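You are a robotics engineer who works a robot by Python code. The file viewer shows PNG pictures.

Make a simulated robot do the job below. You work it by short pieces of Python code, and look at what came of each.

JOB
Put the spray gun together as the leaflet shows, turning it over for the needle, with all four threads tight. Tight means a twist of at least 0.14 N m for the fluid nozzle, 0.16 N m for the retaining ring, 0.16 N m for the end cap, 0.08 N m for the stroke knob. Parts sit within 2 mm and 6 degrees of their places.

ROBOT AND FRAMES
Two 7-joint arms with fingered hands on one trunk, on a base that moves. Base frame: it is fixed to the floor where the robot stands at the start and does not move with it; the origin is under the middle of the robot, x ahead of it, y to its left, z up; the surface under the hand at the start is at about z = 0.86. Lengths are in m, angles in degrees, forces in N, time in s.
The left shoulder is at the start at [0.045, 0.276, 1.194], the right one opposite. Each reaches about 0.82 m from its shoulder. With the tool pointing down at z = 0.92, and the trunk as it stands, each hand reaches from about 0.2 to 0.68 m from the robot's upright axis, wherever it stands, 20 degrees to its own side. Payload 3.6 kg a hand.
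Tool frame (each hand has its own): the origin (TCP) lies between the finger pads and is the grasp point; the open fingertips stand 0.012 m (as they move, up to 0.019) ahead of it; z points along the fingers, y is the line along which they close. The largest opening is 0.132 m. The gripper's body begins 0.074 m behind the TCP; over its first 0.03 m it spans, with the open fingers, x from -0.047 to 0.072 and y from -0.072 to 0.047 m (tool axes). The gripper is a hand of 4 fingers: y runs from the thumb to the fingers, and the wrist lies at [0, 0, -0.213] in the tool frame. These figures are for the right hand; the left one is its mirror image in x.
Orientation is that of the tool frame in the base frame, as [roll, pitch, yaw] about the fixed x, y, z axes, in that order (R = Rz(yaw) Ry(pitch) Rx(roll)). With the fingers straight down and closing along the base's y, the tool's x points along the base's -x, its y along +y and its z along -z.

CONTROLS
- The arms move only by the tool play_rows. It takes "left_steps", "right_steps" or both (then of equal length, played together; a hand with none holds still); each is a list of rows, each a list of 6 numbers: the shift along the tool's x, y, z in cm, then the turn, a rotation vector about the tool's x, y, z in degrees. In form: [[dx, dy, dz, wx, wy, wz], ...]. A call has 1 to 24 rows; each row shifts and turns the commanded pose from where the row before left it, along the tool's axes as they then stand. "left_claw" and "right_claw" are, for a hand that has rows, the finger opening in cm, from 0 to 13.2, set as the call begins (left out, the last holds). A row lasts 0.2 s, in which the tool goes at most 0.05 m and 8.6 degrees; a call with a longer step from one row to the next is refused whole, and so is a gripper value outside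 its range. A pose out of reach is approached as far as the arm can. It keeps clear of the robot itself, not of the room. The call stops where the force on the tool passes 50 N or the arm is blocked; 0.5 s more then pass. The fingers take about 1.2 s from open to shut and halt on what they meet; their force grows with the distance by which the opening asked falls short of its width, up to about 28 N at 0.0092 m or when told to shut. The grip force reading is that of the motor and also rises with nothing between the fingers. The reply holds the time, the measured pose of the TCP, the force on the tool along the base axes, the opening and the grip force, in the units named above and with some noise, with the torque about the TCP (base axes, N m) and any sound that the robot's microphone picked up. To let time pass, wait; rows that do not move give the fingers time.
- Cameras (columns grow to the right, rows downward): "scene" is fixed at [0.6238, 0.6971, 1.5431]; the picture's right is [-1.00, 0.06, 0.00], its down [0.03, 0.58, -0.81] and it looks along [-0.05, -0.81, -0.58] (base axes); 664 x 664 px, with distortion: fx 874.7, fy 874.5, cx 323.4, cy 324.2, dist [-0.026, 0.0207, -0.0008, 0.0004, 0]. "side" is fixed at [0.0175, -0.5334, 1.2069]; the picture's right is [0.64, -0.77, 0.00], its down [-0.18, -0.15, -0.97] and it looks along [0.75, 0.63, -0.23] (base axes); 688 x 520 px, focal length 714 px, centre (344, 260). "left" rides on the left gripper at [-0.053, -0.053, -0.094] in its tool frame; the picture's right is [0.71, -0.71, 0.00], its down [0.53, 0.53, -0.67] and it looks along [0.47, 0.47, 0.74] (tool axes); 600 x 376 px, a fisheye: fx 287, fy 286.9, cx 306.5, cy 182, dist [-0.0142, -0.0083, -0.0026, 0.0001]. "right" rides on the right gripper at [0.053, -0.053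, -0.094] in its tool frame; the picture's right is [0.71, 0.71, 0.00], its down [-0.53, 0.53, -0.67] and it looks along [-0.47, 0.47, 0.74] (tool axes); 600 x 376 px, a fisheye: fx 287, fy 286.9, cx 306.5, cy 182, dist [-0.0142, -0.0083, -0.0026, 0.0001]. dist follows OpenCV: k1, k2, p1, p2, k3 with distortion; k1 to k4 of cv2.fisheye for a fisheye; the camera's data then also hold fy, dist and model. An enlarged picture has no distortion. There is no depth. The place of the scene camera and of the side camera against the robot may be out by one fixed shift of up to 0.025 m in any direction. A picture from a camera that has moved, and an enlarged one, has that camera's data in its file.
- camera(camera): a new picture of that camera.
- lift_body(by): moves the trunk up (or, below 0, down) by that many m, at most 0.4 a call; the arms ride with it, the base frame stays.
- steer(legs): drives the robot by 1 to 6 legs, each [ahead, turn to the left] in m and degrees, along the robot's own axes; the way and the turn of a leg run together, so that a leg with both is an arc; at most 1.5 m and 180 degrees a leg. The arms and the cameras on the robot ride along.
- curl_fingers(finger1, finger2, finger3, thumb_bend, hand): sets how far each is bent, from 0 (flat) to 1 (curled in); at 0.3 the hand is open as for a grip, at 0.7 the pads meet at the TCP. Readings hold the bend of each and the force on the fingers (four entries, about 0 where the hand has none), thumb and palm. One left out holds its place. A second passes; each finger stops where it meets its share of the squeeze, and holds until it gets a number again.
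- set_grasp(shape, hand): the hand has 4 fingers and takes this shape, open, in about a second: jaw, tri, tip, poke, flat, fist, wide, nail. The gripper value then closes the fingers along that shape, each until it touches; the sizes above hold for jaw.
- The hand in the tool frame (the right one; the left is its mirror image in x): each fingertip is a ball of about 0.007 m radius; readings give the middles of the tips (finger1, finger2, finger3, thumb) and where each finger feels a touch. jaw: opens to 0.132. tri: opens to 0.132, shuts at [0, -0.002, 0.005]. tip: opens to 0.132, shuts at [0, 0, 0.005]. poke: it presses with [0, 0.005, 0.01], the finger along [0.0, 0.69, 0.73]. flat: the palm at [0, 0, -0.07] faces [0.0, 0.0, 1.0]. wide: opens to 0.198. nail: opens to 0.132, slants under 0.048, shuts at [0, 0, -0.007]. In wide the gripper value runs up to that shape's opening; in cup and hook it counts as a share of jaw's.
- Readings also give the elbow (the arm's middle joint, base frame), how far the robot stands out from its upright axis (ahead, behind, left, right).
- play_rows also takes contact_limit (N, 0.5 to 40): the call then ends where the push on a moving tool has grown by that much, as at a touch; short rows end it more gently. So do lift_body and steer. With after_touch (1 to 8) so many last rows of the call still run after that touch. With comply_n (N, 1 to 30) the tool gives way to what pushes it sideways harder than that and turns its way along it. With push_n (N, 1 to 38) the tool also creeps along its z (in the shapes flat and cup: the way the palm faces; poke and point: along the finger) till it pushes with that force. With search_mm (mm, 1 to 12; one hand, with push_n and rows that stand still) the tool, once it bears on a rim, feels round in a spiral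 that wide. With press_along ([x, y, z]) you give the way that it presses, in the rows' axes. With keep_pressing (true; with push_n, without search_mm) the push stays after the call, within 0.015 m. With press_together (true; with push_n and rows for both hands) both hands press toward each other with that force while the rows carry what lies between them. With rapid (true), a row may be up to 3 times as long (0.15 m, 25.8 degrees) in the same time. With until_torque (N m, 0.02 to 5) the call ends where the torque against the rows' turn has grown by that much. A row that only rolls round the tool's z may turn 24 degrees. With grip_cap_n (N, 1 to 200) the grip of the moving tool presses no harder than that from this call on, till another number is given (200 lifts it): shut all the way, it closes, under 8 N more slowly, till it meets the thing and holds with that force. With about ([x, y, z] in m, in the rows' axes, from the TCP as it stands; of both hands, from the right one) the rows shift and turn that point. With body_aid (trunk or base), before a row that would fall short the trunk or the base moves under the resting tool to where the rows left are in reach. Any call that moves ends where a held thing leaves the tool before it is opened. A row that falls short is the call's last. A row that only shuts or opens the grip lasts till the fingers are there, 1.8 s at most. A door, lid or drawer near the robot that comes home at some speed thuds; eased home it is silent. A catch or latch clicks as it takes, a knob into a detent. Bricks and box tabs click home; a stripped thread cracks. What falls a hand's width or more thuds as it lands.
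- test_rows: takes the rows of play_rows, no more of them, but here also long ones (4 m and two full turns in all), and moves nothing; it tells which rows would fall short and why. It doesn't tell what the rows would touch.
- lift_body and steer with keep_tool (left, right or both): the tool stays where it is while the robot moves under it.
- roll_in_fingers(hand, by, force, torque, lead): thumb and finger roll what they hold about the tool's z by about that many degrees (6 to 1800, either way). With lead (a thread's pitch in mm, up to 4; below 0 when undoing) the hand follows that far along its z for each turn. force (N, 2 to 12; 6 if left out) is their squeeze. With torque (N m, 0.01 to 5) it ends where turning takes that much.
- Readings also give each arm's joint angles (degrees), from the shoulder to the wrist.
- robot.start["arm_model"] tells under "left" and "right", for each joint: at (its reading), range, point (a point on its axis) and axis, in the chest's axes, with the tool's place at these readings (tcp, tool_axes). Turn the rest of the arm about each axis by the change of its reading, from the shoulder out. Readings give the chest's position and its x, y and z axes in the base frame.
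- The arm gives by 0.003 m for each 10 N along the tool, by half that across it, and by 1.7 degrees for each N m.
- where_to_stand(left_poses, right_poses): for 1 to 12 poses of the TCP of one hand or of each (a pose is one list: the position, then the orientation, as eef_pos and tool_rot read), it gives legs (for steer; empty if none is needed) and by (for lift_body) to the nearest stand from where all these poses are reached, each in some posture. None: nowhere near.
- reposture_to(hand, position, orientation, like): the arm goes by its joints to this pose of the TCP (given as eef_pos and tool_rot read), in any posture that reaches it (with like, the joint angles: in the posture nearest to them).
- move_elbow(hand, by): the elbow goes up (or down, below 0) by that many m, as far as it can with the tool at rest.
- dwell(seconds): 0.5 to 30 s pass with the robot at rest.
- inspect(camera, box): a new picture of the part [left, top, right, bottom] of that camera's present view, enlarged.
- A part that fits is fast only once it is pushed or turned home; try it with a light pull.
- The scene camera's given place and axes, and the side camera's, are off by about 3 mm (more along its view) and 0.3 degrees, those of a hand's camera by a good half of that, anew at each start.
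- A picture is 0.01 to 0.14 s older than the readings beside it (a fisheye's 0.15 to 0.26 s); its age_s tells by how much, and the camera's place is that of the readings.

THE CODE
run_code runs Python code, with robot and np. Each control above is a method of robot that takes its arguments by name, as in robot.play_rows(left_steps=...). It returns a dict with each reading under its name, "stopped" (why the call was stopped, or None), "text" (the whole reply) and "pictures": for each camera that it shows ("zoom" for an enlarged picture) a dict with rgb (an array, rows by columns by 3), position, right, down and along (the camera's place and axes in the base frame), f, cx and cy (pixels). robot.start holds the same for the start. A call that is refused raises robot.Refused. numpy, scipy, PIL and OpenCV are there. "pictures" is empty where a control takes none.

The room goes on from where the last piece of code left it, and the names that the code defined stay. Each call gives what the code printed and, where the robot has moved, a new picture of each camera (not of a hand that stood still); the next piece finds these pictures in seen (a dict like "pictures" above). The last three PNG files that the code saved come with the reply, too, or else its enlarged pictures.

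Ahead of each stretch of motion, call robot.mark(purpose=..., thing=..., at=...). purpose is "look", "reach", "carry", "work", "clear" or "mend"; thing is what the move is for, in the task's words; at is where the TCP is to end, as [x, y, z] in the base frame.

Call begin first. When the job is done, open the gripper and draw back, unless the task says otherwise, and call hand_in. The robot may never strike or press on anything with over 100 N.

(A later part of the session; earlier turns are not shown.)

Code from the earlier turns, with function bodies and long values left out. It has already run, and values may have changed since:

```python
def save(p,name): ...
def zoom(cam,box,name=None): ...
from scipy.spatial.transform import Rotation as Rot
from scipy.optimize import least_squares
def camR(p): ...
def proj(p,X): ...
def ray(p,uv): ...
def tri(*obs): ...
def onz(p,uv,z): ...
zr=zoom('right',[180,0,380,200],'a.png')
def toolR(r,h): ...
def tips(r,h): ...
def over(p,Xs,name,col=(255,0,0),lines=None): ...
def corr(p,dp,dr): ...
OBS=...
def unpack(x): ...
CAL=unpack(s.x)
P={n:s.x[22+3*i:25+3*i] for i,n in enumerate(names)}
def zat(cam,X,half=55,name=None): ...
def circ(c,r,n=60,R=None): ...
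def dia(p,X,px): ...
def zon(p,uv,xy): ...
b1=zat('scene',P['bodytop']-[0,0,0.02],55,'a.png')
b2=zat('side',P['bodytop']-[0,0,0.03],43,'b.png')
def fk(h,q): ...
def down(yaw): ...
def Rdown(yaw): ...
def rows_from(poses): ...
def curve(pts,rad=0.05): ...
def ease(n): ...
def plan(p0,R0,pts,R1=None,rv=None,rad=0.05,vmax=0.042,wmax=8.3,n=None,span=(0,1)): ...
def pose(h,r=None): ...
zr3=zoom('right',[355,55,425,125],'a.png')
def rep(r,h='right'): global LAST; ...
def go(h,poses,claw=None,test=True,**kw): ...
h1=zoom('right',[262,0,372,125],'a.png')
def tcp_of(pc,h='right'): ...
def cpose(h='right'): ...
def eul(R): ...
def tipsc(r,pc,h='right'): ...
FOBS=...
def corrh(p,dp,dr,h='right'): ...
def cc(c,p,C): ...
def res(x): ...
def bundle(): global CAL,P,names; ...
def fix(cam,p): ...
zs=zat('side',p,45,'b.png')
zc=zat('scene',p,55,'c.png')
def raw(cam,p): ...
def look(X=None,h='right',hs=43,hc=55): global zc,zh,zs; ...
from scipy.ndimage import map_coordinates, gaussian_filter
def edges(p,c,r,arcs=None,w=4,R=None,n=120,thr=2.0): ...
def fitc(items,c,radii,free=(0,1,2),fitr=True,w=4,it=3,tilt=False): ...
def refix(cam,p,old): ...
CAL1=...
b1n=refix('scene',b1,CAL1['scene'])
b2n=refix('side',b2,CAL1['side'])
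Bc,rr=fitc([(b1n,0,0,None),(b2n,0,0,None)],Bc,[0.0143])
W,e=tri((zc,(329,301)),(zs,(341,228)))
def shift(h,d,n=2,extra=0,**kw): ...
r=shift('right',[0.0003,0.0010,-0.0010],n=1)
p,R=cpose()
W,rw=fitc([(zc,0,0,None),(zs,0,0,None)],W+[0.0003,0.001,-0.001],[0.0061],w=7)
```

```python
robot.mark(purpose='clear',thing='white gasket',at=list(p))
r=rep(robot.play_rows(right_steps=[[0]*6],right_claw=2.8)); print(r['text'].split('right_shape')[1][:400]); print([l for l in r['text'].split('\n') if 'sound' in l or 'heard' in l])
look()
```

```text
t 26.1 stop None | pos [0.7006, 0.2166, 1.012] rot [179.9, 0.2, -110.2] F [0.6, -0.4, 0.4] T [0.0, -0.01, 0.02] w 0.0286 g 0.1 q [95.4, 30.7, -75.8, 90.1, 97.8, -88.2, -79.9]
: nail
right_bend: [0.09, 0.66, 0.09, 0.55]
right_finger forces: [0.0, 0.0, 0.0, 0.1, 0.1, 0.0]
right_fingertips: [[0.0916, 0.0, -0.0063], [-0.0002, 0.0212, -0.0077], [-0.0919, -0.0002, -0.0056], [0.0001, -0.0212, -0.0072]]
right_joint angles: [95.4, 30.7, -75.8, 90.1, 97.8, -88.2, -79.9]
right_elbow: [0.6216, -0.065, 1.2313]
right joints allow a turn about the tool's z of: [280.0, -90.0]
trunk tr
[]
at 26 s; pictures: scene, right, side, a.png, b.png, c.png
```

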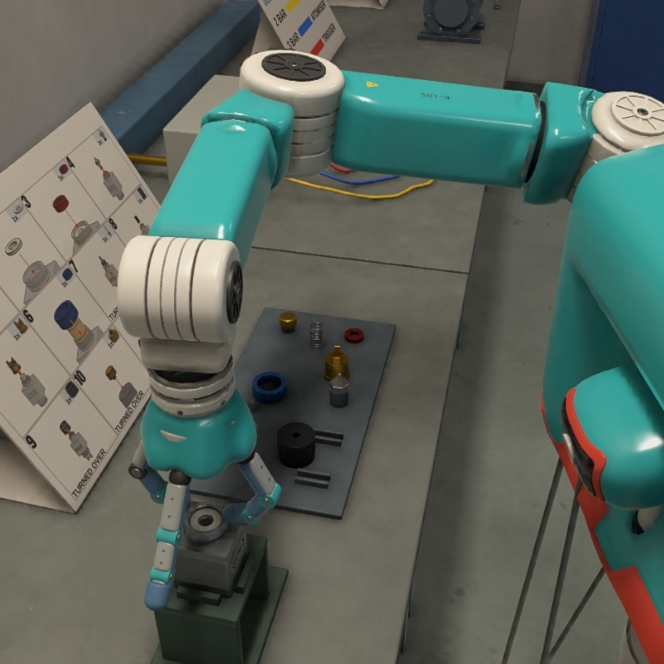

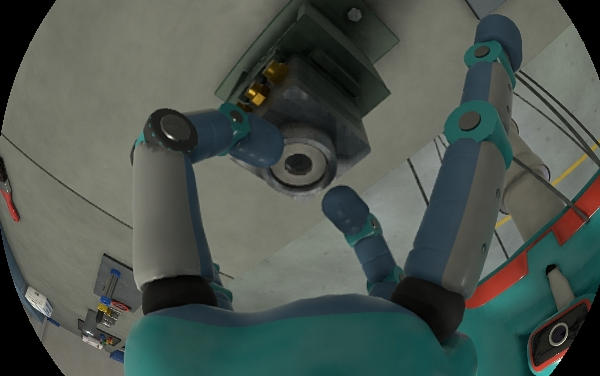

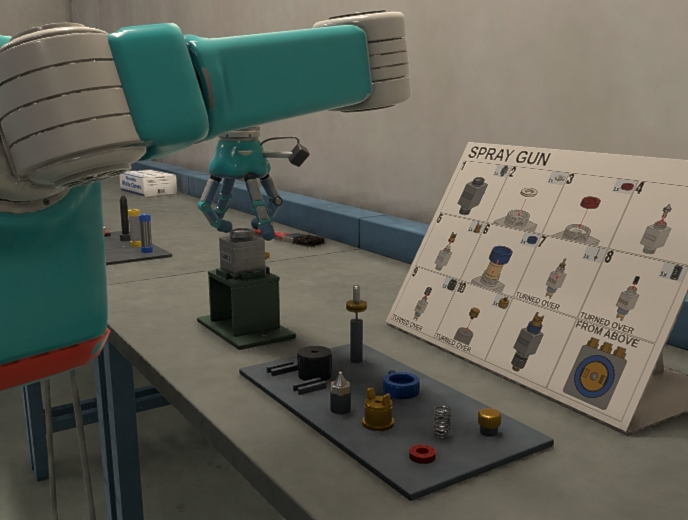

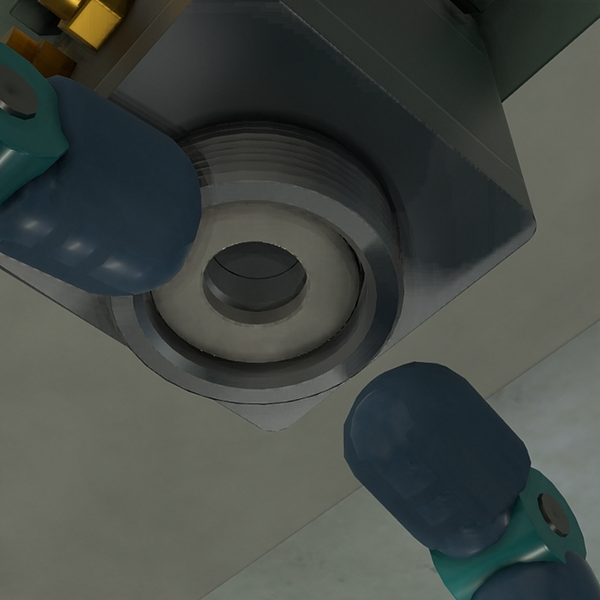

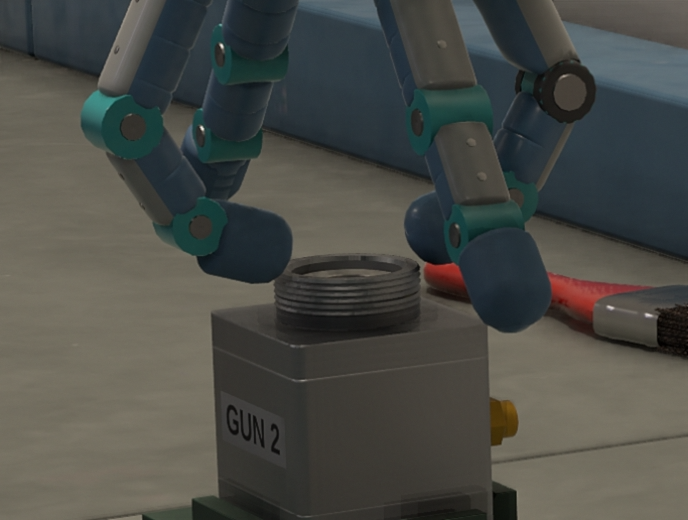

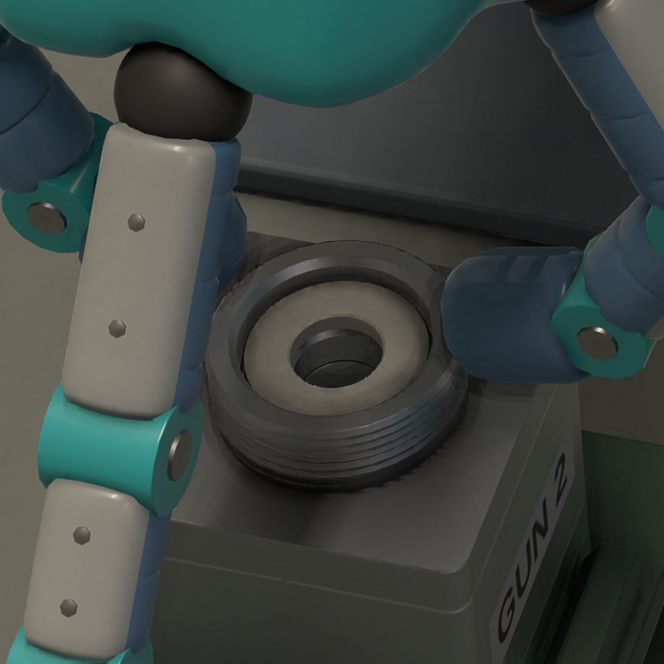

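```python
Wg,_=fitc([(zc,0,0,None)],Bc-[0,0,0.003],[0.0061],free=(0,1),w=7); print('gasket in bore, offset',(Wg-Bc)*1000)
CAL2={k:(v[0].copy(),v[1].copy()) for k,v in CAL.items()}
def rawh(p,C):
    _,R=tcp_of(p); return corr(p,-R@C[0],-R@C[1])
zh_r=rawh(zh,CAL['right'])
OBS['w_last']=[('scene',raw('scene',zc),tuple(proj(zc,Wg)[0])),('right',zh_r,(255,283))]
OBS['bodytop'].append(('right',zh_r,(255,296)))
del OBS['bodytop'][-1]
def key(p): return tuple(np.round(tcp_of(p)[0],4))
def bundle2():
    global CAL,P
    names=list(OBS); st=[]
    def sid(p):
        k=tcp_of(p)[0]
        for i,q in enumerate(st):
            if np.linalg.norm(q-k)<3e-4: return i
        st.append(k); return len(st)-1
    idx={(n,j):sid(p) for n in names for j,(c,p,uv) in enumerate(OBS[n]) if c=='right'}
    fs=[None]*3+[sid(zr)]*7+[sid(zr3)]*4+[sid(h1)]*7
    ih=idx[('w_held',1)]; ph,Rh=tcp_of(OBS['w_held'][1][1])
    N=22+3*len(names)
    def f(x):
        C=unpack(x); D=x[N:].reshape(-1,6)
        out=[x[0:3]/0.02,x[3:6]/0.003,x[6:9]/0.004,x[9:12]/0.003,x[12:15]/0.004,x[15:18]/0.0012,x[18:21]/0.003,[(x[21]-0.001)/0.001],(D[:,:3]/0.0007).ravel(),(D[:,3:]/0.0012).ravel()]
        for i,n in enumerate(names):
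            X=x[22+3*i:25+3*i]
            for j,(c,p,uv) in enumerate(OBS[n]):
                q=cc(c,p,C)
                if c=='right': q=corr(q,D[idx[n,j],:3],D[idx[n,j],3:])
                out.append((proj(q,X)[0]-uv)/1.2)
            if n=='w_held': out.append((Rh.T@(X-ph-D[ih,:3])-[-0.0045,-0.0008,-0.0012])/[0.001,0.0004,0.0008])
        for (c,p,X,uv),k in zip(FOBS,fs): out.append((proj(cc(c,p,C),X+[0,0,x[21]]+(0 if k is None else D[k,:3]))[0]-uv)/6)
        return np.concatenate(out)
    x0=np.r_[np.zeros(22),np.concatenate([tri(*[(cc(c,p,CAL),uv) for c,p,uv in OBS[n]])[0] for n in names]),np.zeros(6*len(st))]
    s=least_squares(f,x0,x_scale=0.001); print(unpack(s.x)); print('rms',np.sqrt(np.mean(s.fun**2)),np.abs(s.fun).max()); print(s.x[N:].reshape(-1,6)*1000)
    return unpack(s.x),{n:s.x[22+3*i:25+3*i] for i,n in enumerate(names)}
C3,P3=bundle2()
for n in P3: print(n,P3[n],(P3[n]-P[n])*1000 if n in P else '')
```

```text
fit [ 701.57  222.42 1006.21] dia [12.3] n [119] med 0.03 
gasket in bore, offset [-0.0715  0.3719 -3.    ]
{'scene': (array([ 0.0158,  0.0023, -0.0066]), array([ 0.0012, -0.0011, -0.005 ])), 'side': (array([ 0.0169,  0.0018, -0.0085]), array([ 0.0024, -0.0002,  0.0014])), 'right': (array([ 0.0009, -0.0006, -0.0008]), array([ 0.0032, -0.0006, -0.0033]))}
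rms 0.5660184253446353 2.2425687022673153
[[ 0.1367  0.2732  0.568   0.5617  0.0388  0.4729]
 [ 0.2826 -0.7465 -0.29   -0.9033 -0.1776 -0.147 ]
 [-0.7482 -0.5085 -1.131  -0.7844 -0.0282  0.2199]
 [-0.4157  1.0306  0.7676  0.4685  0.1045  0.1135]
 [ 0.9807 -0.146   0.2211  0.1482 -0.2573 -0.1965]
 [-0.2966 -0.0765  0.0334 -0.0153  0.0903  0.0713]]
bodytop [0.7028 0.2211 1.0086] [ 1.6553 -0.8948 -0.4845]
needletop [0.6933 0.0025 0.9664] [ 0.8254 -0.5718  0.004 ]
endcaptop [0.6252 0.0112 0.899 ] [ 0.9554 -0.29   -0.0333]
nozzletip [ 0.572  -0.0739  0.9108] [ 0.7085 -0.6061 -0.5412]
ringtop [ 0.6524 -0.096   0.884 ] [ 0.29  -0.766 -0.187]
washer [ 0.6497 -0.1718  0.871 ] [-0.2059  0.2404  1.2571]
knobtop [ 0.6269 -0.221   0.8893] [-0.2     0.1642  0.512 ]
baffle [ 0.543  -0.1982  0.8752] [0.6712 0.3642 0.0898]
springtop [ 0.5913 -0.1885  0.897 ] [ 0.3271 -0.0465  0.1898]
aircaptop [ 0.5712 -0.1251  0.8934] [ 0.5893 -0.3161 -0.156 ]
bolt [0.6839 0.1602 0.8723] [ 1.8273 -0.163  -0.4885]
st_fr [0.656  0.1895 0.9447] [ 1.4576 -0.5838 -0.4202]
st_fl [0.6814 0.2737 0.9446] [ 1.8244 -0.5773 -0.47  ]
st_br [0.7248 0.1693 0.9446] [ 1.8779 -0.2123 -0.608 ]
w_held [ 0.6536 -0.1735  0.8979] [1.0404 0.0309 0.5615]
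w_last [0.7032 0.2212 1.0053]
at 26 s; pictures: none, as the robot has not moved
```

```python
b1r=corr(b1,-CAL1['scene'][0],-CAL1['scene'][1]); b2r=corr(b2,-CAL1['side'][0],-CAL1['side'][1])
CAL=C3; P=P3; ZT=0.868
Bc,rr=fitc([(fix('scene',b1r),0,0,None),(fix('side',b2r),0,0,None)],P['bodytop'],[0.0139]); B=Bc.copy()
tgt=np.r_[P['baffle'][:2],0.935]
robot.mark(purpose='reach',thing='red baffle',at=list(tgt))
p,R=cpose()
r=go('right',plan(p,R,[p+[0,0,0.05],[0.60,-0.05,1.04],[tgt[0],tgt[1],0.99],tgt],R1=Rdown(56),rad=0.06,span=(0.1,0.9)))
r=rep(robot.set_grasp(shape='jaw',hand='right'))
p,R=cpose(); print(p,eul(R))
def zhand(X,half=45,name='a.png',h='right'):
    pc=fix(h,robot.camera(camera=h)['pictures'][h]); u,v=proj(pc,X)[0]
    return fix(h,zoom(h,[int(max(0,u-half)),int(max(0,v-half)),int(min(600,u+half)),int(min(376,v+half))],name))
zh=zhand(P['baffle'])
X,_=fitc([(zh,0,0,None)],P['baffle'],[0.0061],free=(0,1),w=14); over(zh,[X],'a.png',lines=[circ(X,0.0061)]); print((X-P['baffle'])*1000)
```

```text
fit [ 703.19  221.13 1008.67] dia [27.9] n [117, 113] med 0.25 
t 29.5 stop None | pos [0.5415, -0.1977, 0.9366] rot [-179.8, -0.2, -123.9] F [-0.5, -0.4, -0.6] T [-0.01, 0.01, 0.03] w 0.0286 g 0.0 q [64.4, 112.7, -81.8, 136.1, 91.8, -64.4, -106.7]
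t 30.4 stop None | pos [0.5416, -0.1975, 0.9371] rot [-179.7, -0.2, -123.9] F [0.0, -1.0, 0.6] T [0.02, -0.01, 0.02] w 0.1288 g 0.1 q [64.4, 112.7, -81.8, 136.1, 91.8, -64.5, -106.6]
[ 0.5418 -0.1971  0.9383] [-179.8211   -0.2198 -123.8055]
fit [ 543.3  -196.56  875.21] dia [13.] n [120] med 0.12 
[0.2726 1.6477 0.    ]
at 30 s; pictures: scene, right, side, a.png
```

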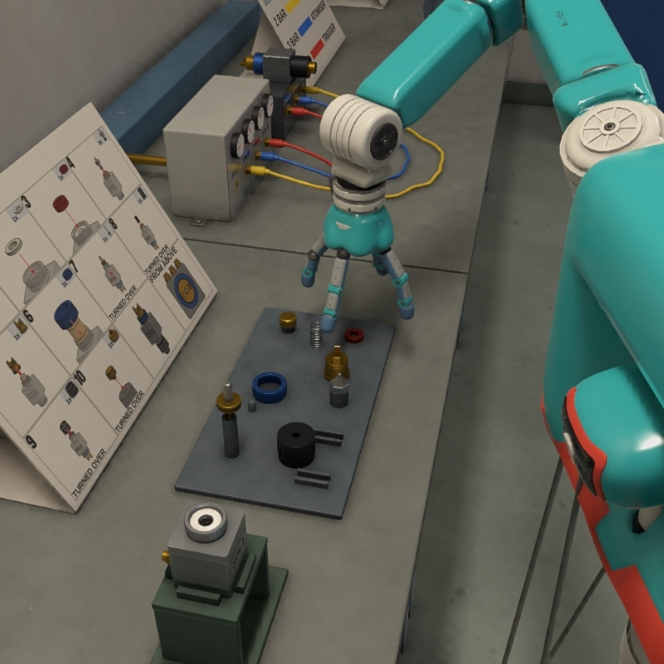

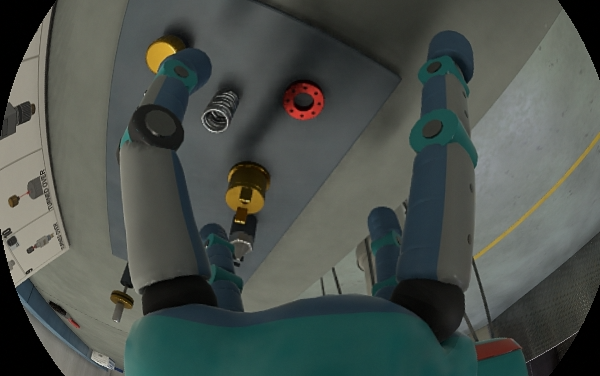

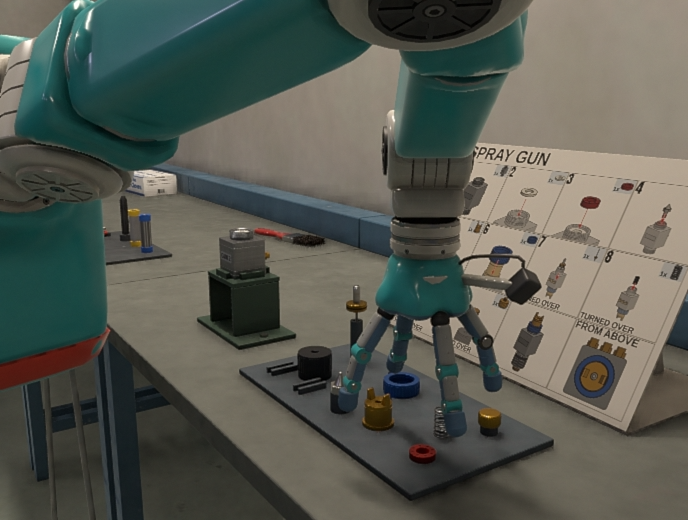

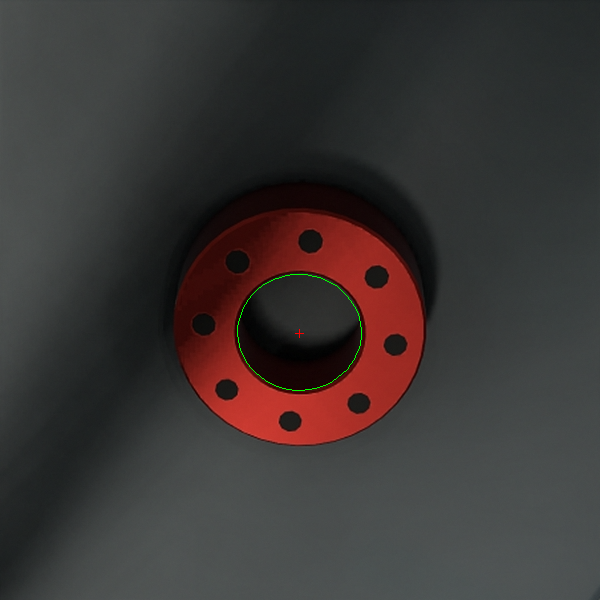

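```python
def seq(p0,R0,p1,R1,fr,fxy=None):
    """poses from p0 to p1: fr gives the share of the height at each row, fxy that of the sideways way and the turn"""
    fxy=fxy or [min(1,(i+1)/3) for i in range(len(fr))]
    rv=Rot.from_matrix(R0.T@R1).as_rotvec(); d=np.asarray(p1)-p0
    return [(p0,R0)]+[(p0+d*[b,b,a],R0@Rot.from_rotvec(rv*b).as_matrix()) for a,b in zip(fr,fxy)]
tgt=np.r_[X[:2],0.891]
robot.mark(purpose='reach',thing='red baffle',at=[*X[:2],0.882])
r=go('right',seq(p,R,tgt,Rdown(56),[0.03,0.08,0.15,0.25,0.42,0.65,0.87,1.0]),claw=3.4); print(r['right_fingertips'])
p,R=cpose(); print(p,eul(R)); look(P['baffle']+[0,0,0.01],hs=55)
```

```text
t 32.5 stop None | pos [0.5426, -0.1982, 0.8908] rot [-179.8, -0.2, -124.3] F [0.4, -0.3, -0.6] T [-0.05, 0.0, -0.01] w 0.0353 g 0.8 q [59.0, 107.4, -85.0, 133.9, 83.7, -58.7, -102.3]
[[0.022, 0.0003, 0.0054], [-0.0005, 0.0223, 0.0053], [-0.0217, -0.0001, 0.0047], [0.0001, -0.0262, 0.0047]]
[ 0.5434 -0.1983  0.8906] [-179.9053   -0.2014 -124.3263]
at 33 s; pictures: scene, right, side, a.png, b.png, c.png
```

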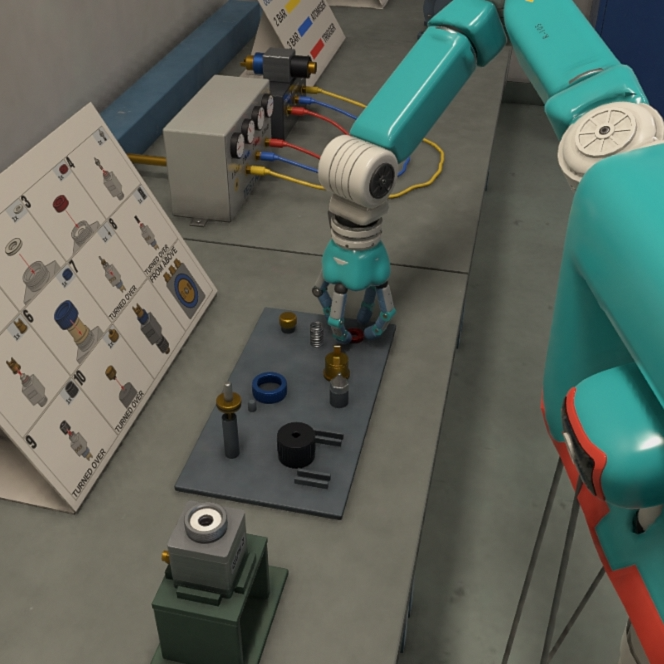

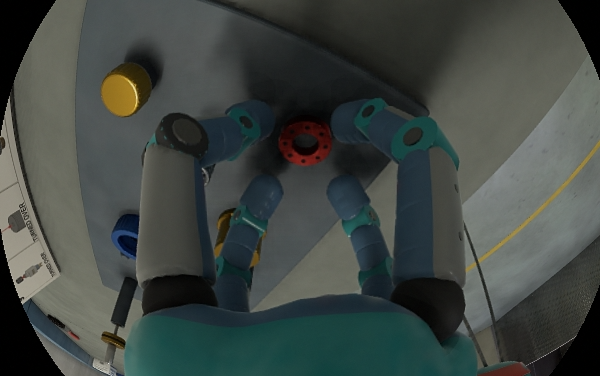

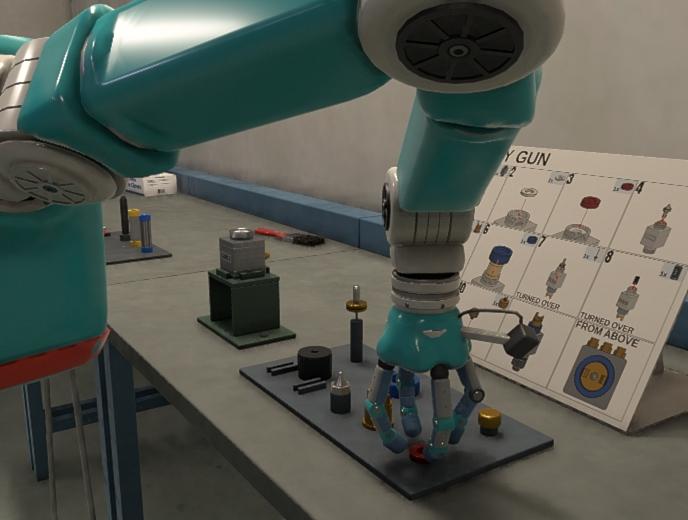

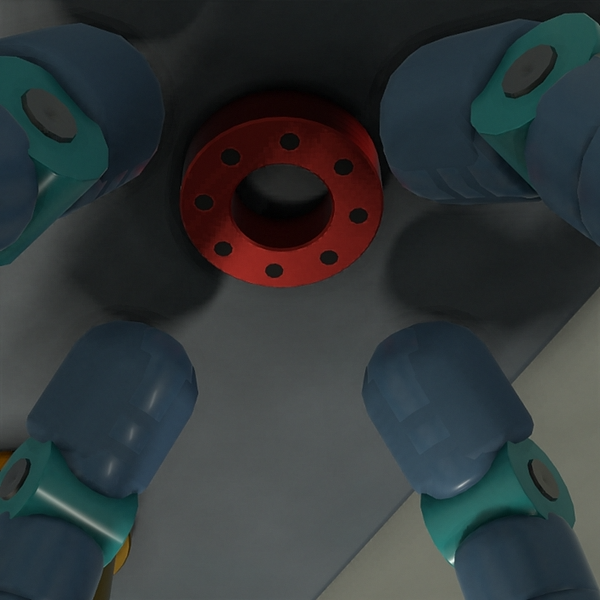

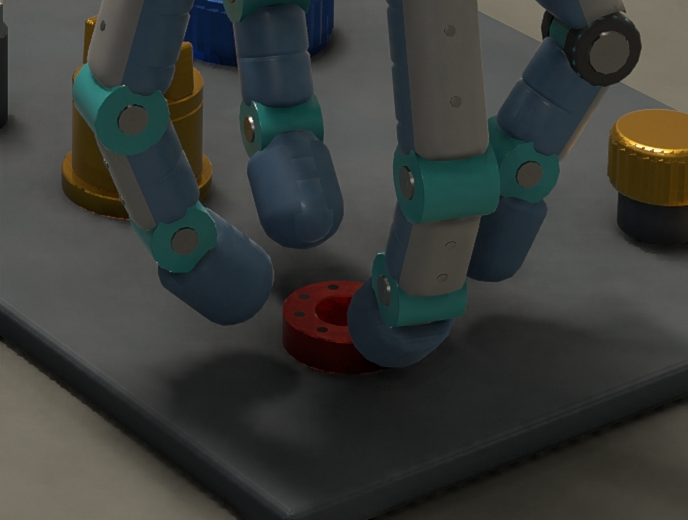

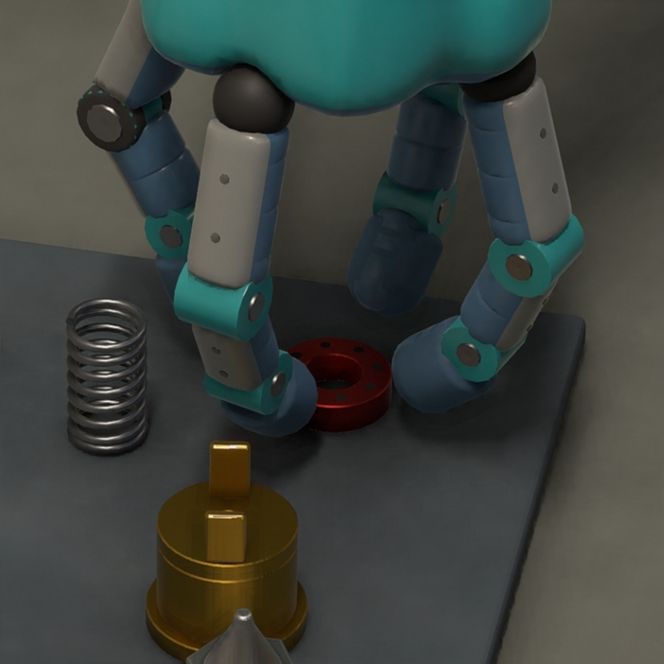

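```python
X,_=fitc([(zh,0,0,None)],onz(zh,(282,206),P['baffle'][2]),[0.0065],free=(0,1),w=5); print(R.T@(X-p))
d=np.r_[X[:2],0.8797]-p
r=shift('right',d,n=2,contact_limit=3); print(cpose()[0],r['right_finger forces'])
r=rep(robot.play_rows(right_steps=[[0]*6],right_claw=0,grip_cap_n=9)); print(r['right_fingertips'],r['right_finger forces'],r.get('right_touch'))
p,R=cpose(); look(P['baffle']+[0,0,0.01],hs=55)
```

```text
fit [ 543.6  -198.78  875.21] dia [12.67] n [111] med 0.35 
[ 0.0002 -0.0005  0.0154]
t 33.8 stop stopped in row 2 (right hand): the force on the tool changed by as much as was asked; the commanded pose now lies on the row's line, as far along as the tool got | pos [0.5427, -0.1985, 0.8801] rot [-179.7, -0.2, -124.3] F [0.7, -0.4, 1.4] T [0.01, 0.0, -0.02] w 0.0341 g 0.1 q [57.8, 106.2, -85.5, 133.4, 81.9, -57.7, -101.4]
[ 0.5425 -0.1972  0.8809] [0.8, 0.4, 0.6, 0.0, 0.0, 0.0]
t 34.9 stop None | pos [0.5424, -0.1983, 0.88] rot [-179.8, -0.3, -124.3] F [-0.2, 0.4, 0.9] T [0.01, 0.02, 0.0] w 0.0205 g 9.0 q [57.8, 106.2, -85.5, 133.4, 81.9, -57.7, -101.4]
[[0.0161, 0.0012, 0.0047], [0.0, 0.0167, 0.0049], [-0.0164, -0.0003, 0.0048], [-0.0011, -0.016, 0.0048]] [4.7, 4.7, 4.7, 0.0, 4.2, 0.0] [[0.0119, -0.0005, 0.0055], [0.0003, 0.0126, 0.0058], [-0.0136, 0.0005, 0.0064], [-0.0006, -0.0107, 0.0058]]
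at 35 s; pictures: scene, right, side, a.png, b.png, c.png
```

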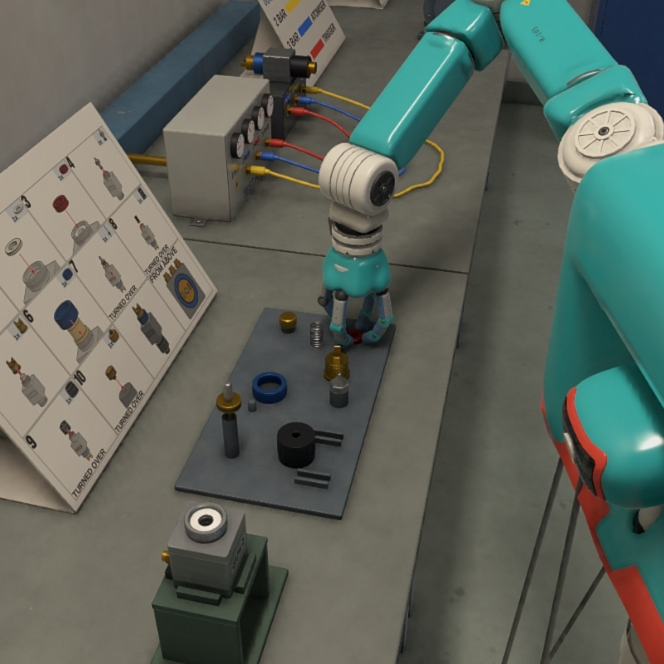

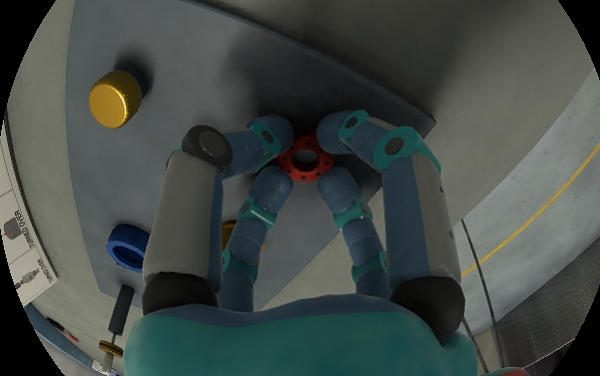

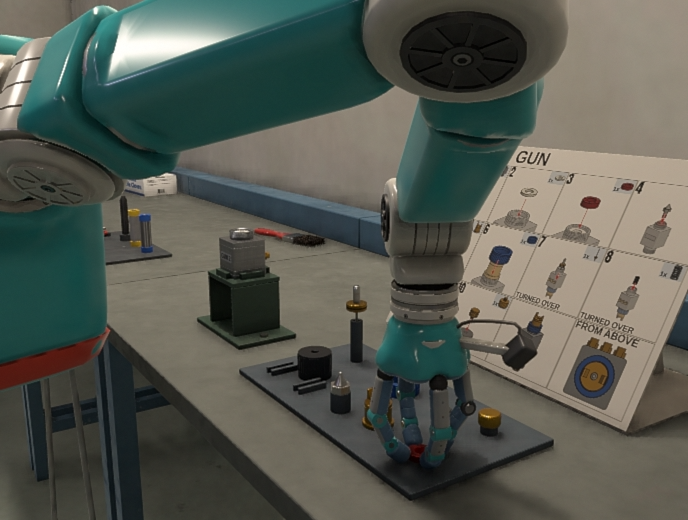

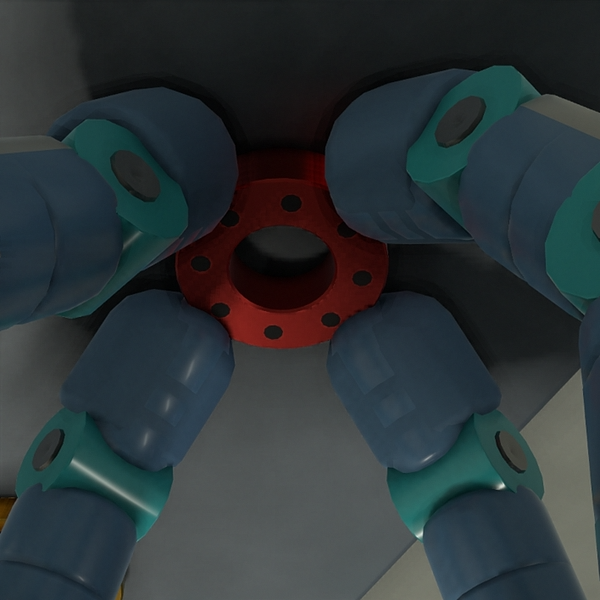

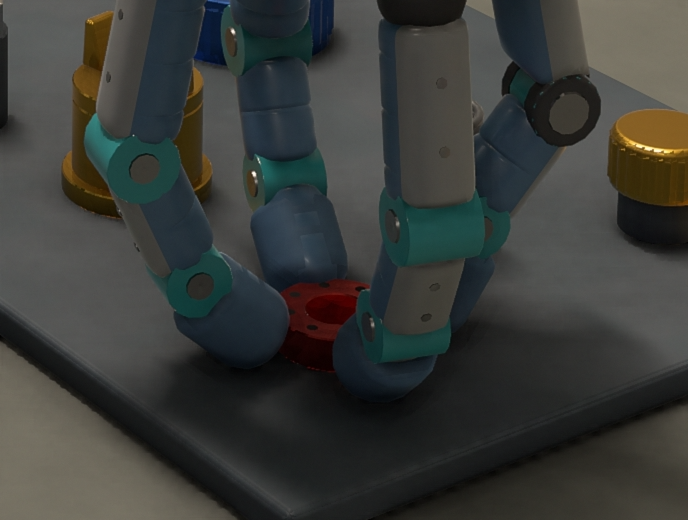

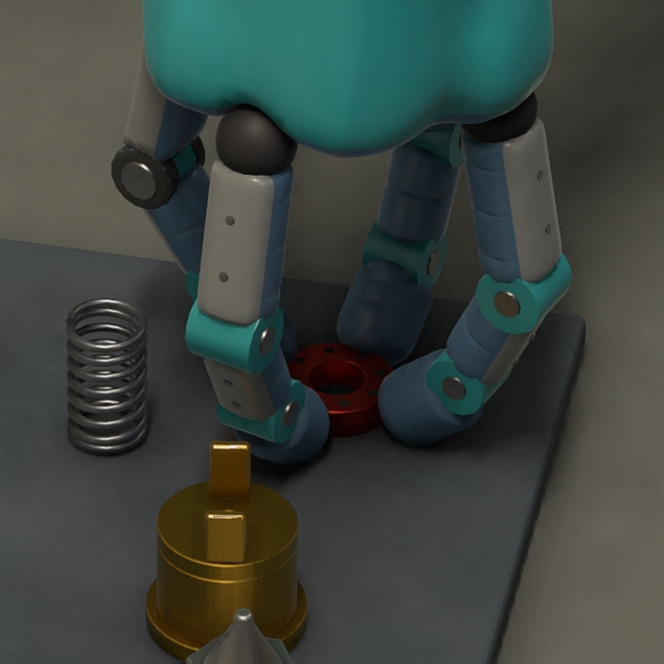

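```python
Xb,_=fitc([(zh,0,0,None),(zc,0,0,None)],onz(zh,(282,267),P['baffle'][2]),[0.0065],w=6); print(R.T@(Xb-p))
tgt=B+[0,0,0.0165]
robot.mark(purpose='carry',thing='red baffle',at=list(tgt))
r=go('right',plan(p,R,[[p[0],p[1],0.97],[0.60,0.0,1.06],[tgt[0],tgt[1],1.075],tgt],R1=Rdown(70),rad=0.06,vmax=0.038,span=(0.15,0.9)))
print(r['right_fingertips'],r['right_finger forces']); p,R=cpose(); print(p,eul(R))
look()
```

```text
fit [ 542.03 -195.97  875.4 ] dia [12.22] n [107, 85] med 0.25 
[-0.0009  0.0006  0.0054]
t 39.0 stop None | pos [0.7036, 0.2175, 1.0258] rot [179.7, 0.5, -109.9] F [0.5, 0.7, -0.1] T [-0.04, 0.03, 0.01] w 0.0201 g 8.9 q [96.5, 30.7, -74.5, 88.8, 98.8, -89.6, -80.8]
[[0.0126, 0.0005, 0.0037], [0.0, 0.0135, 0.0038], [-0.0138, 0.0004, 0.0042], [0.0006, -0.0115, 0.003]] [5.8, 5.5, 5.9, 0.0, 4.2, 0.1]
[0.7025 0.2186 1.0265] [ 179.8972    0.3567 -109.9052]
at 39 s; pictures: scene, right, side, a.png, b.png, c.png
```

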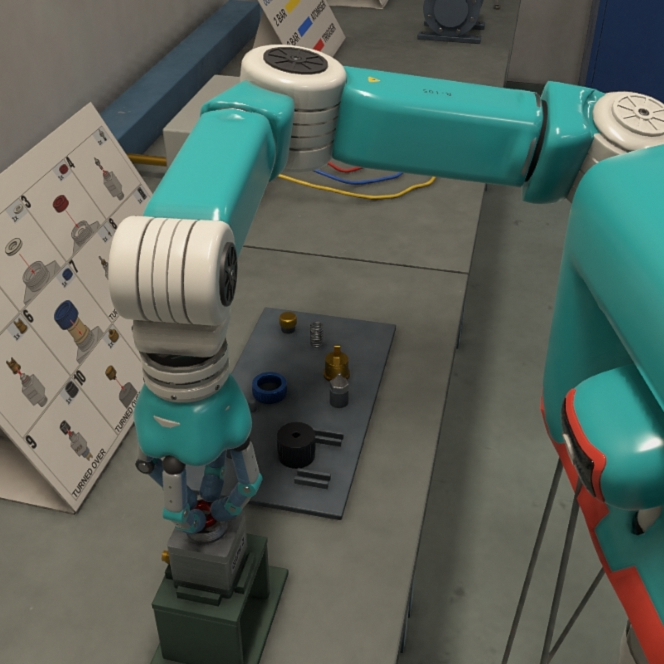

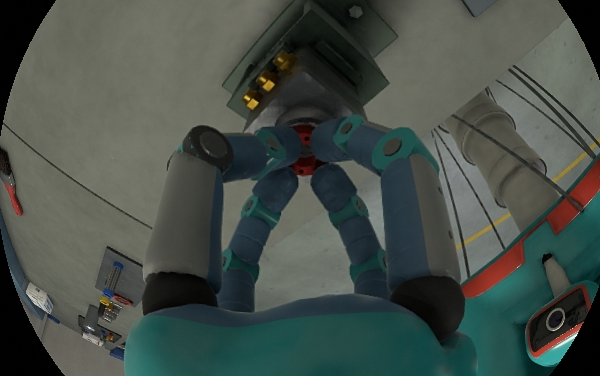

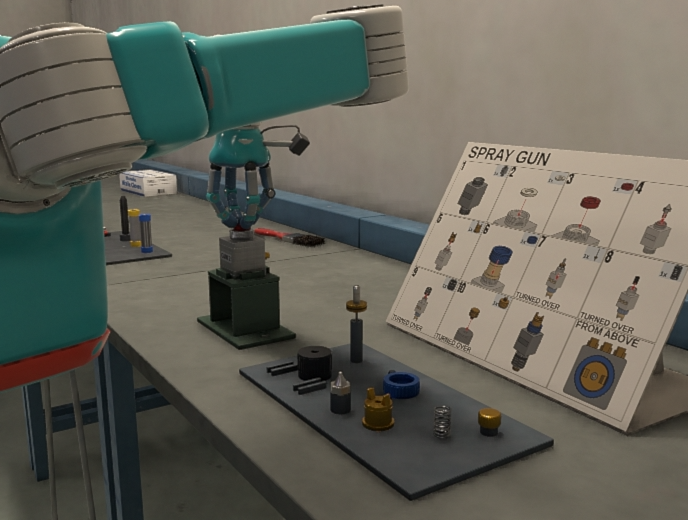

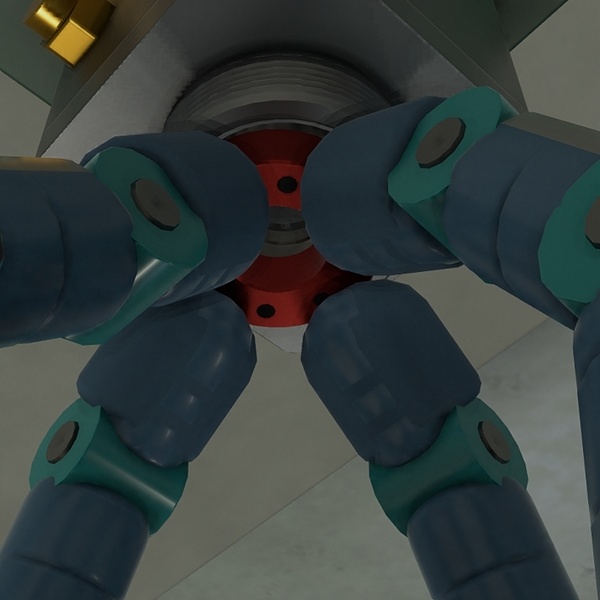

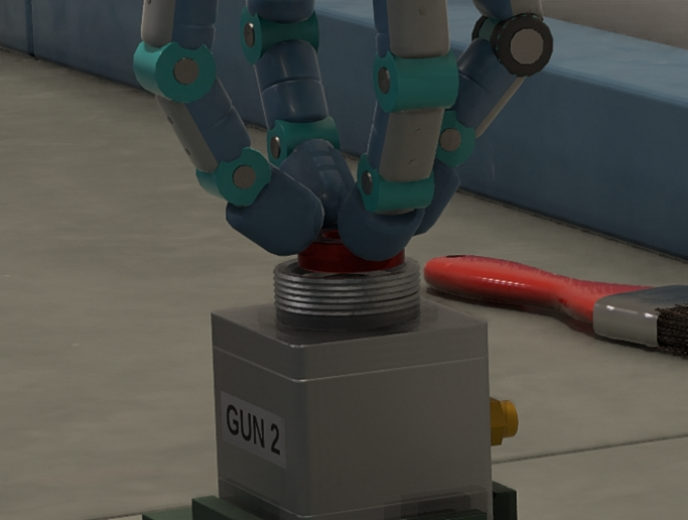

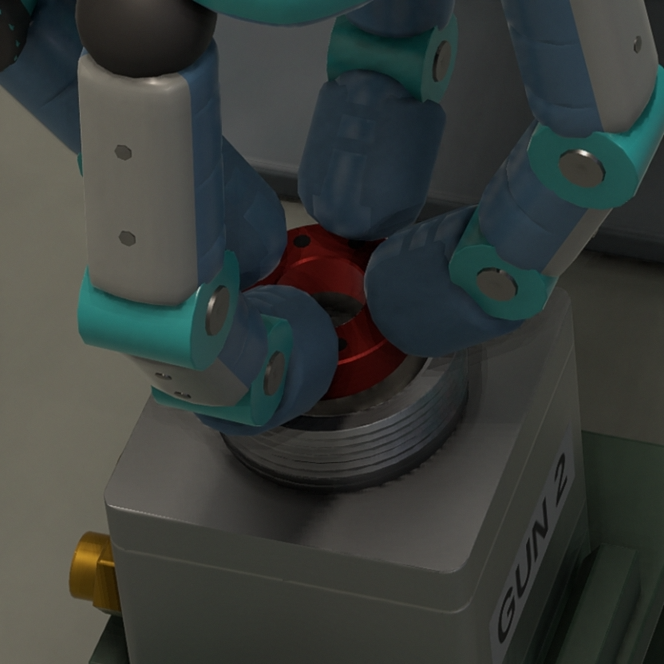

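```python
X,e=tri((zc,(322,293)),(zh,(276,250))); print(X,e,(X-B)*1000,R.T@(X-p))
Xb,rb=fitc([(zs,0,0,[(20,160)]),(zc,0,0,[(50,90)])],X-[0,0,0.007],[0.0125],w=7,fitr=False); print((Xb-B)*1000)
over(zs,[Xb],'b.png',lines=[circ(Xb,0.0125),circ(Xb+[0,0,0.007],0.0125)]); over(zc,[Xb+[0,0,0.007]],'c.png',lines=[circ(Xb,0.0125),circ(Xb+[0,0,0.007],0.0125),circ(Xb+[0,0,0.007],0.0062)])
Bh,_=fitc([(zh,0,0,[(235,305)])],B,[0.0139],free=(0,1),fitr=False,w=10)
over(zh,[Xb+[0,0,0.007]],'a.png',lines=[circ(Xb,0.0125),circ(Xb+[0,0,0.007],0.0125),circ(B,0.0139),circ(B-[0,0,0.0117],0.0165)])
```

```text
[0.7034 0.2208 1.0166] [0.79, 0.79] [ 0.1825 -0.3319  7.9007] [-0.0023 -0.0001  0.01  ]
fit [ 704.56  220.54 1009.43] dia [25.] n [18, 11] med 0.16 
[ 1.3655 -0.5884  0.7622]
fit [ 702.03  221.53 1008.67] dia [27.8] n [19] med 0.24
at 39 s; pictures: b.png, c.png, a.png
```

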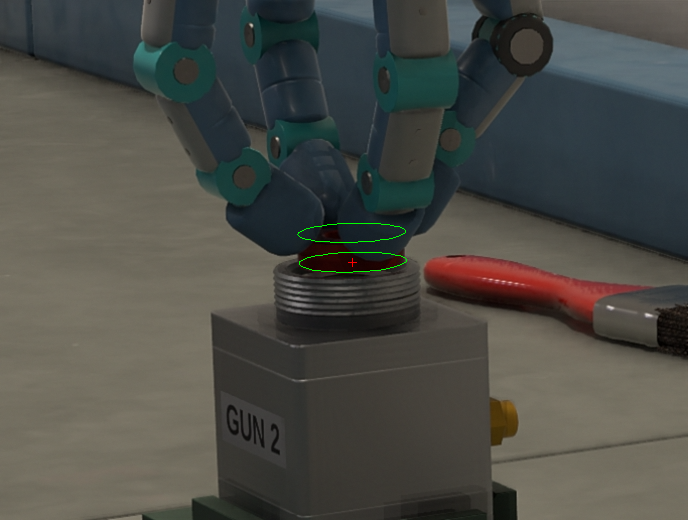

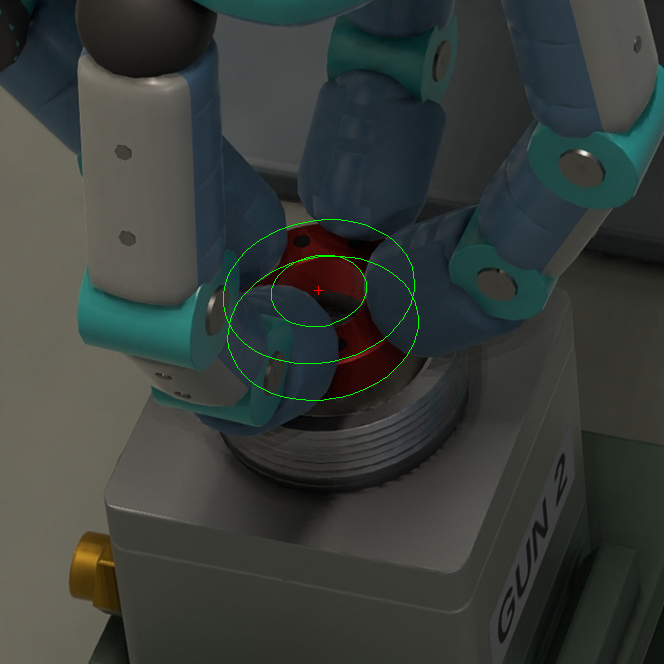

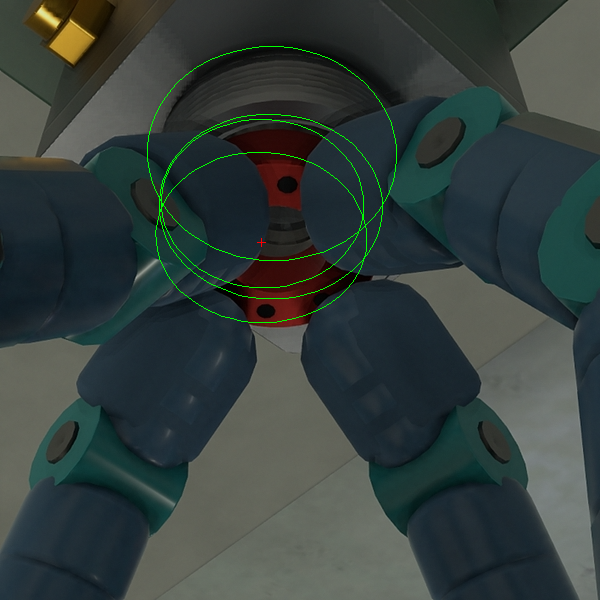

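```python
def shifts(h,ds,**kw):
    _,R=pose(h); rows=[[float(v) for v in np.r_[R.T@np.asarray(d,float)*100,0,0,0]] for d in ds]
    return rep(robot.play_rows(**{h+'_steps':rows},**kw),h)
robot.mark(purpose='carry',thing='red baffle',at=list(p+[-0.001,0.0004,-0.004]))
r=shifts('right',[[-0.001,0.0004,-0.0005],[0,0,-0.002],[0,0,-0.002]],contact_limit=3)
print(r['right_fingertips'],r['right_finger forces']); p,R=cpose(); print(p)
look()
```

```text
t 40.4 stop stopped in row 3 (right hand): the force on the tool changed by as much as was asked; the commanded pose now lies on the row's line, as far along as the tool got | pos [0.7008, 0.2186, 1.0232] rot [179.7, 0.5, -109.9] F [1.0, -0.4, 1.3] T [0.03, -0.01, -0.01] w 0.0197 g 9.3 q [96.1, 30.6, -74.6, 89.3, 98.5, -89.3, -80.5]
[[0.0126, 0.0005, 0.0037], [0.0, 0.0135, 0.0038], [-0.0138, 0.0004, 0.0042], [0.0005, -0.0123, 0.0028]] [6.2, 6.1, 6.6, 0.0, 4.4, 0.1]
[0.7021 0.2197 1.0223]
at 40 s; pictures: scene, right, side, a.png, b.png, c.png
```

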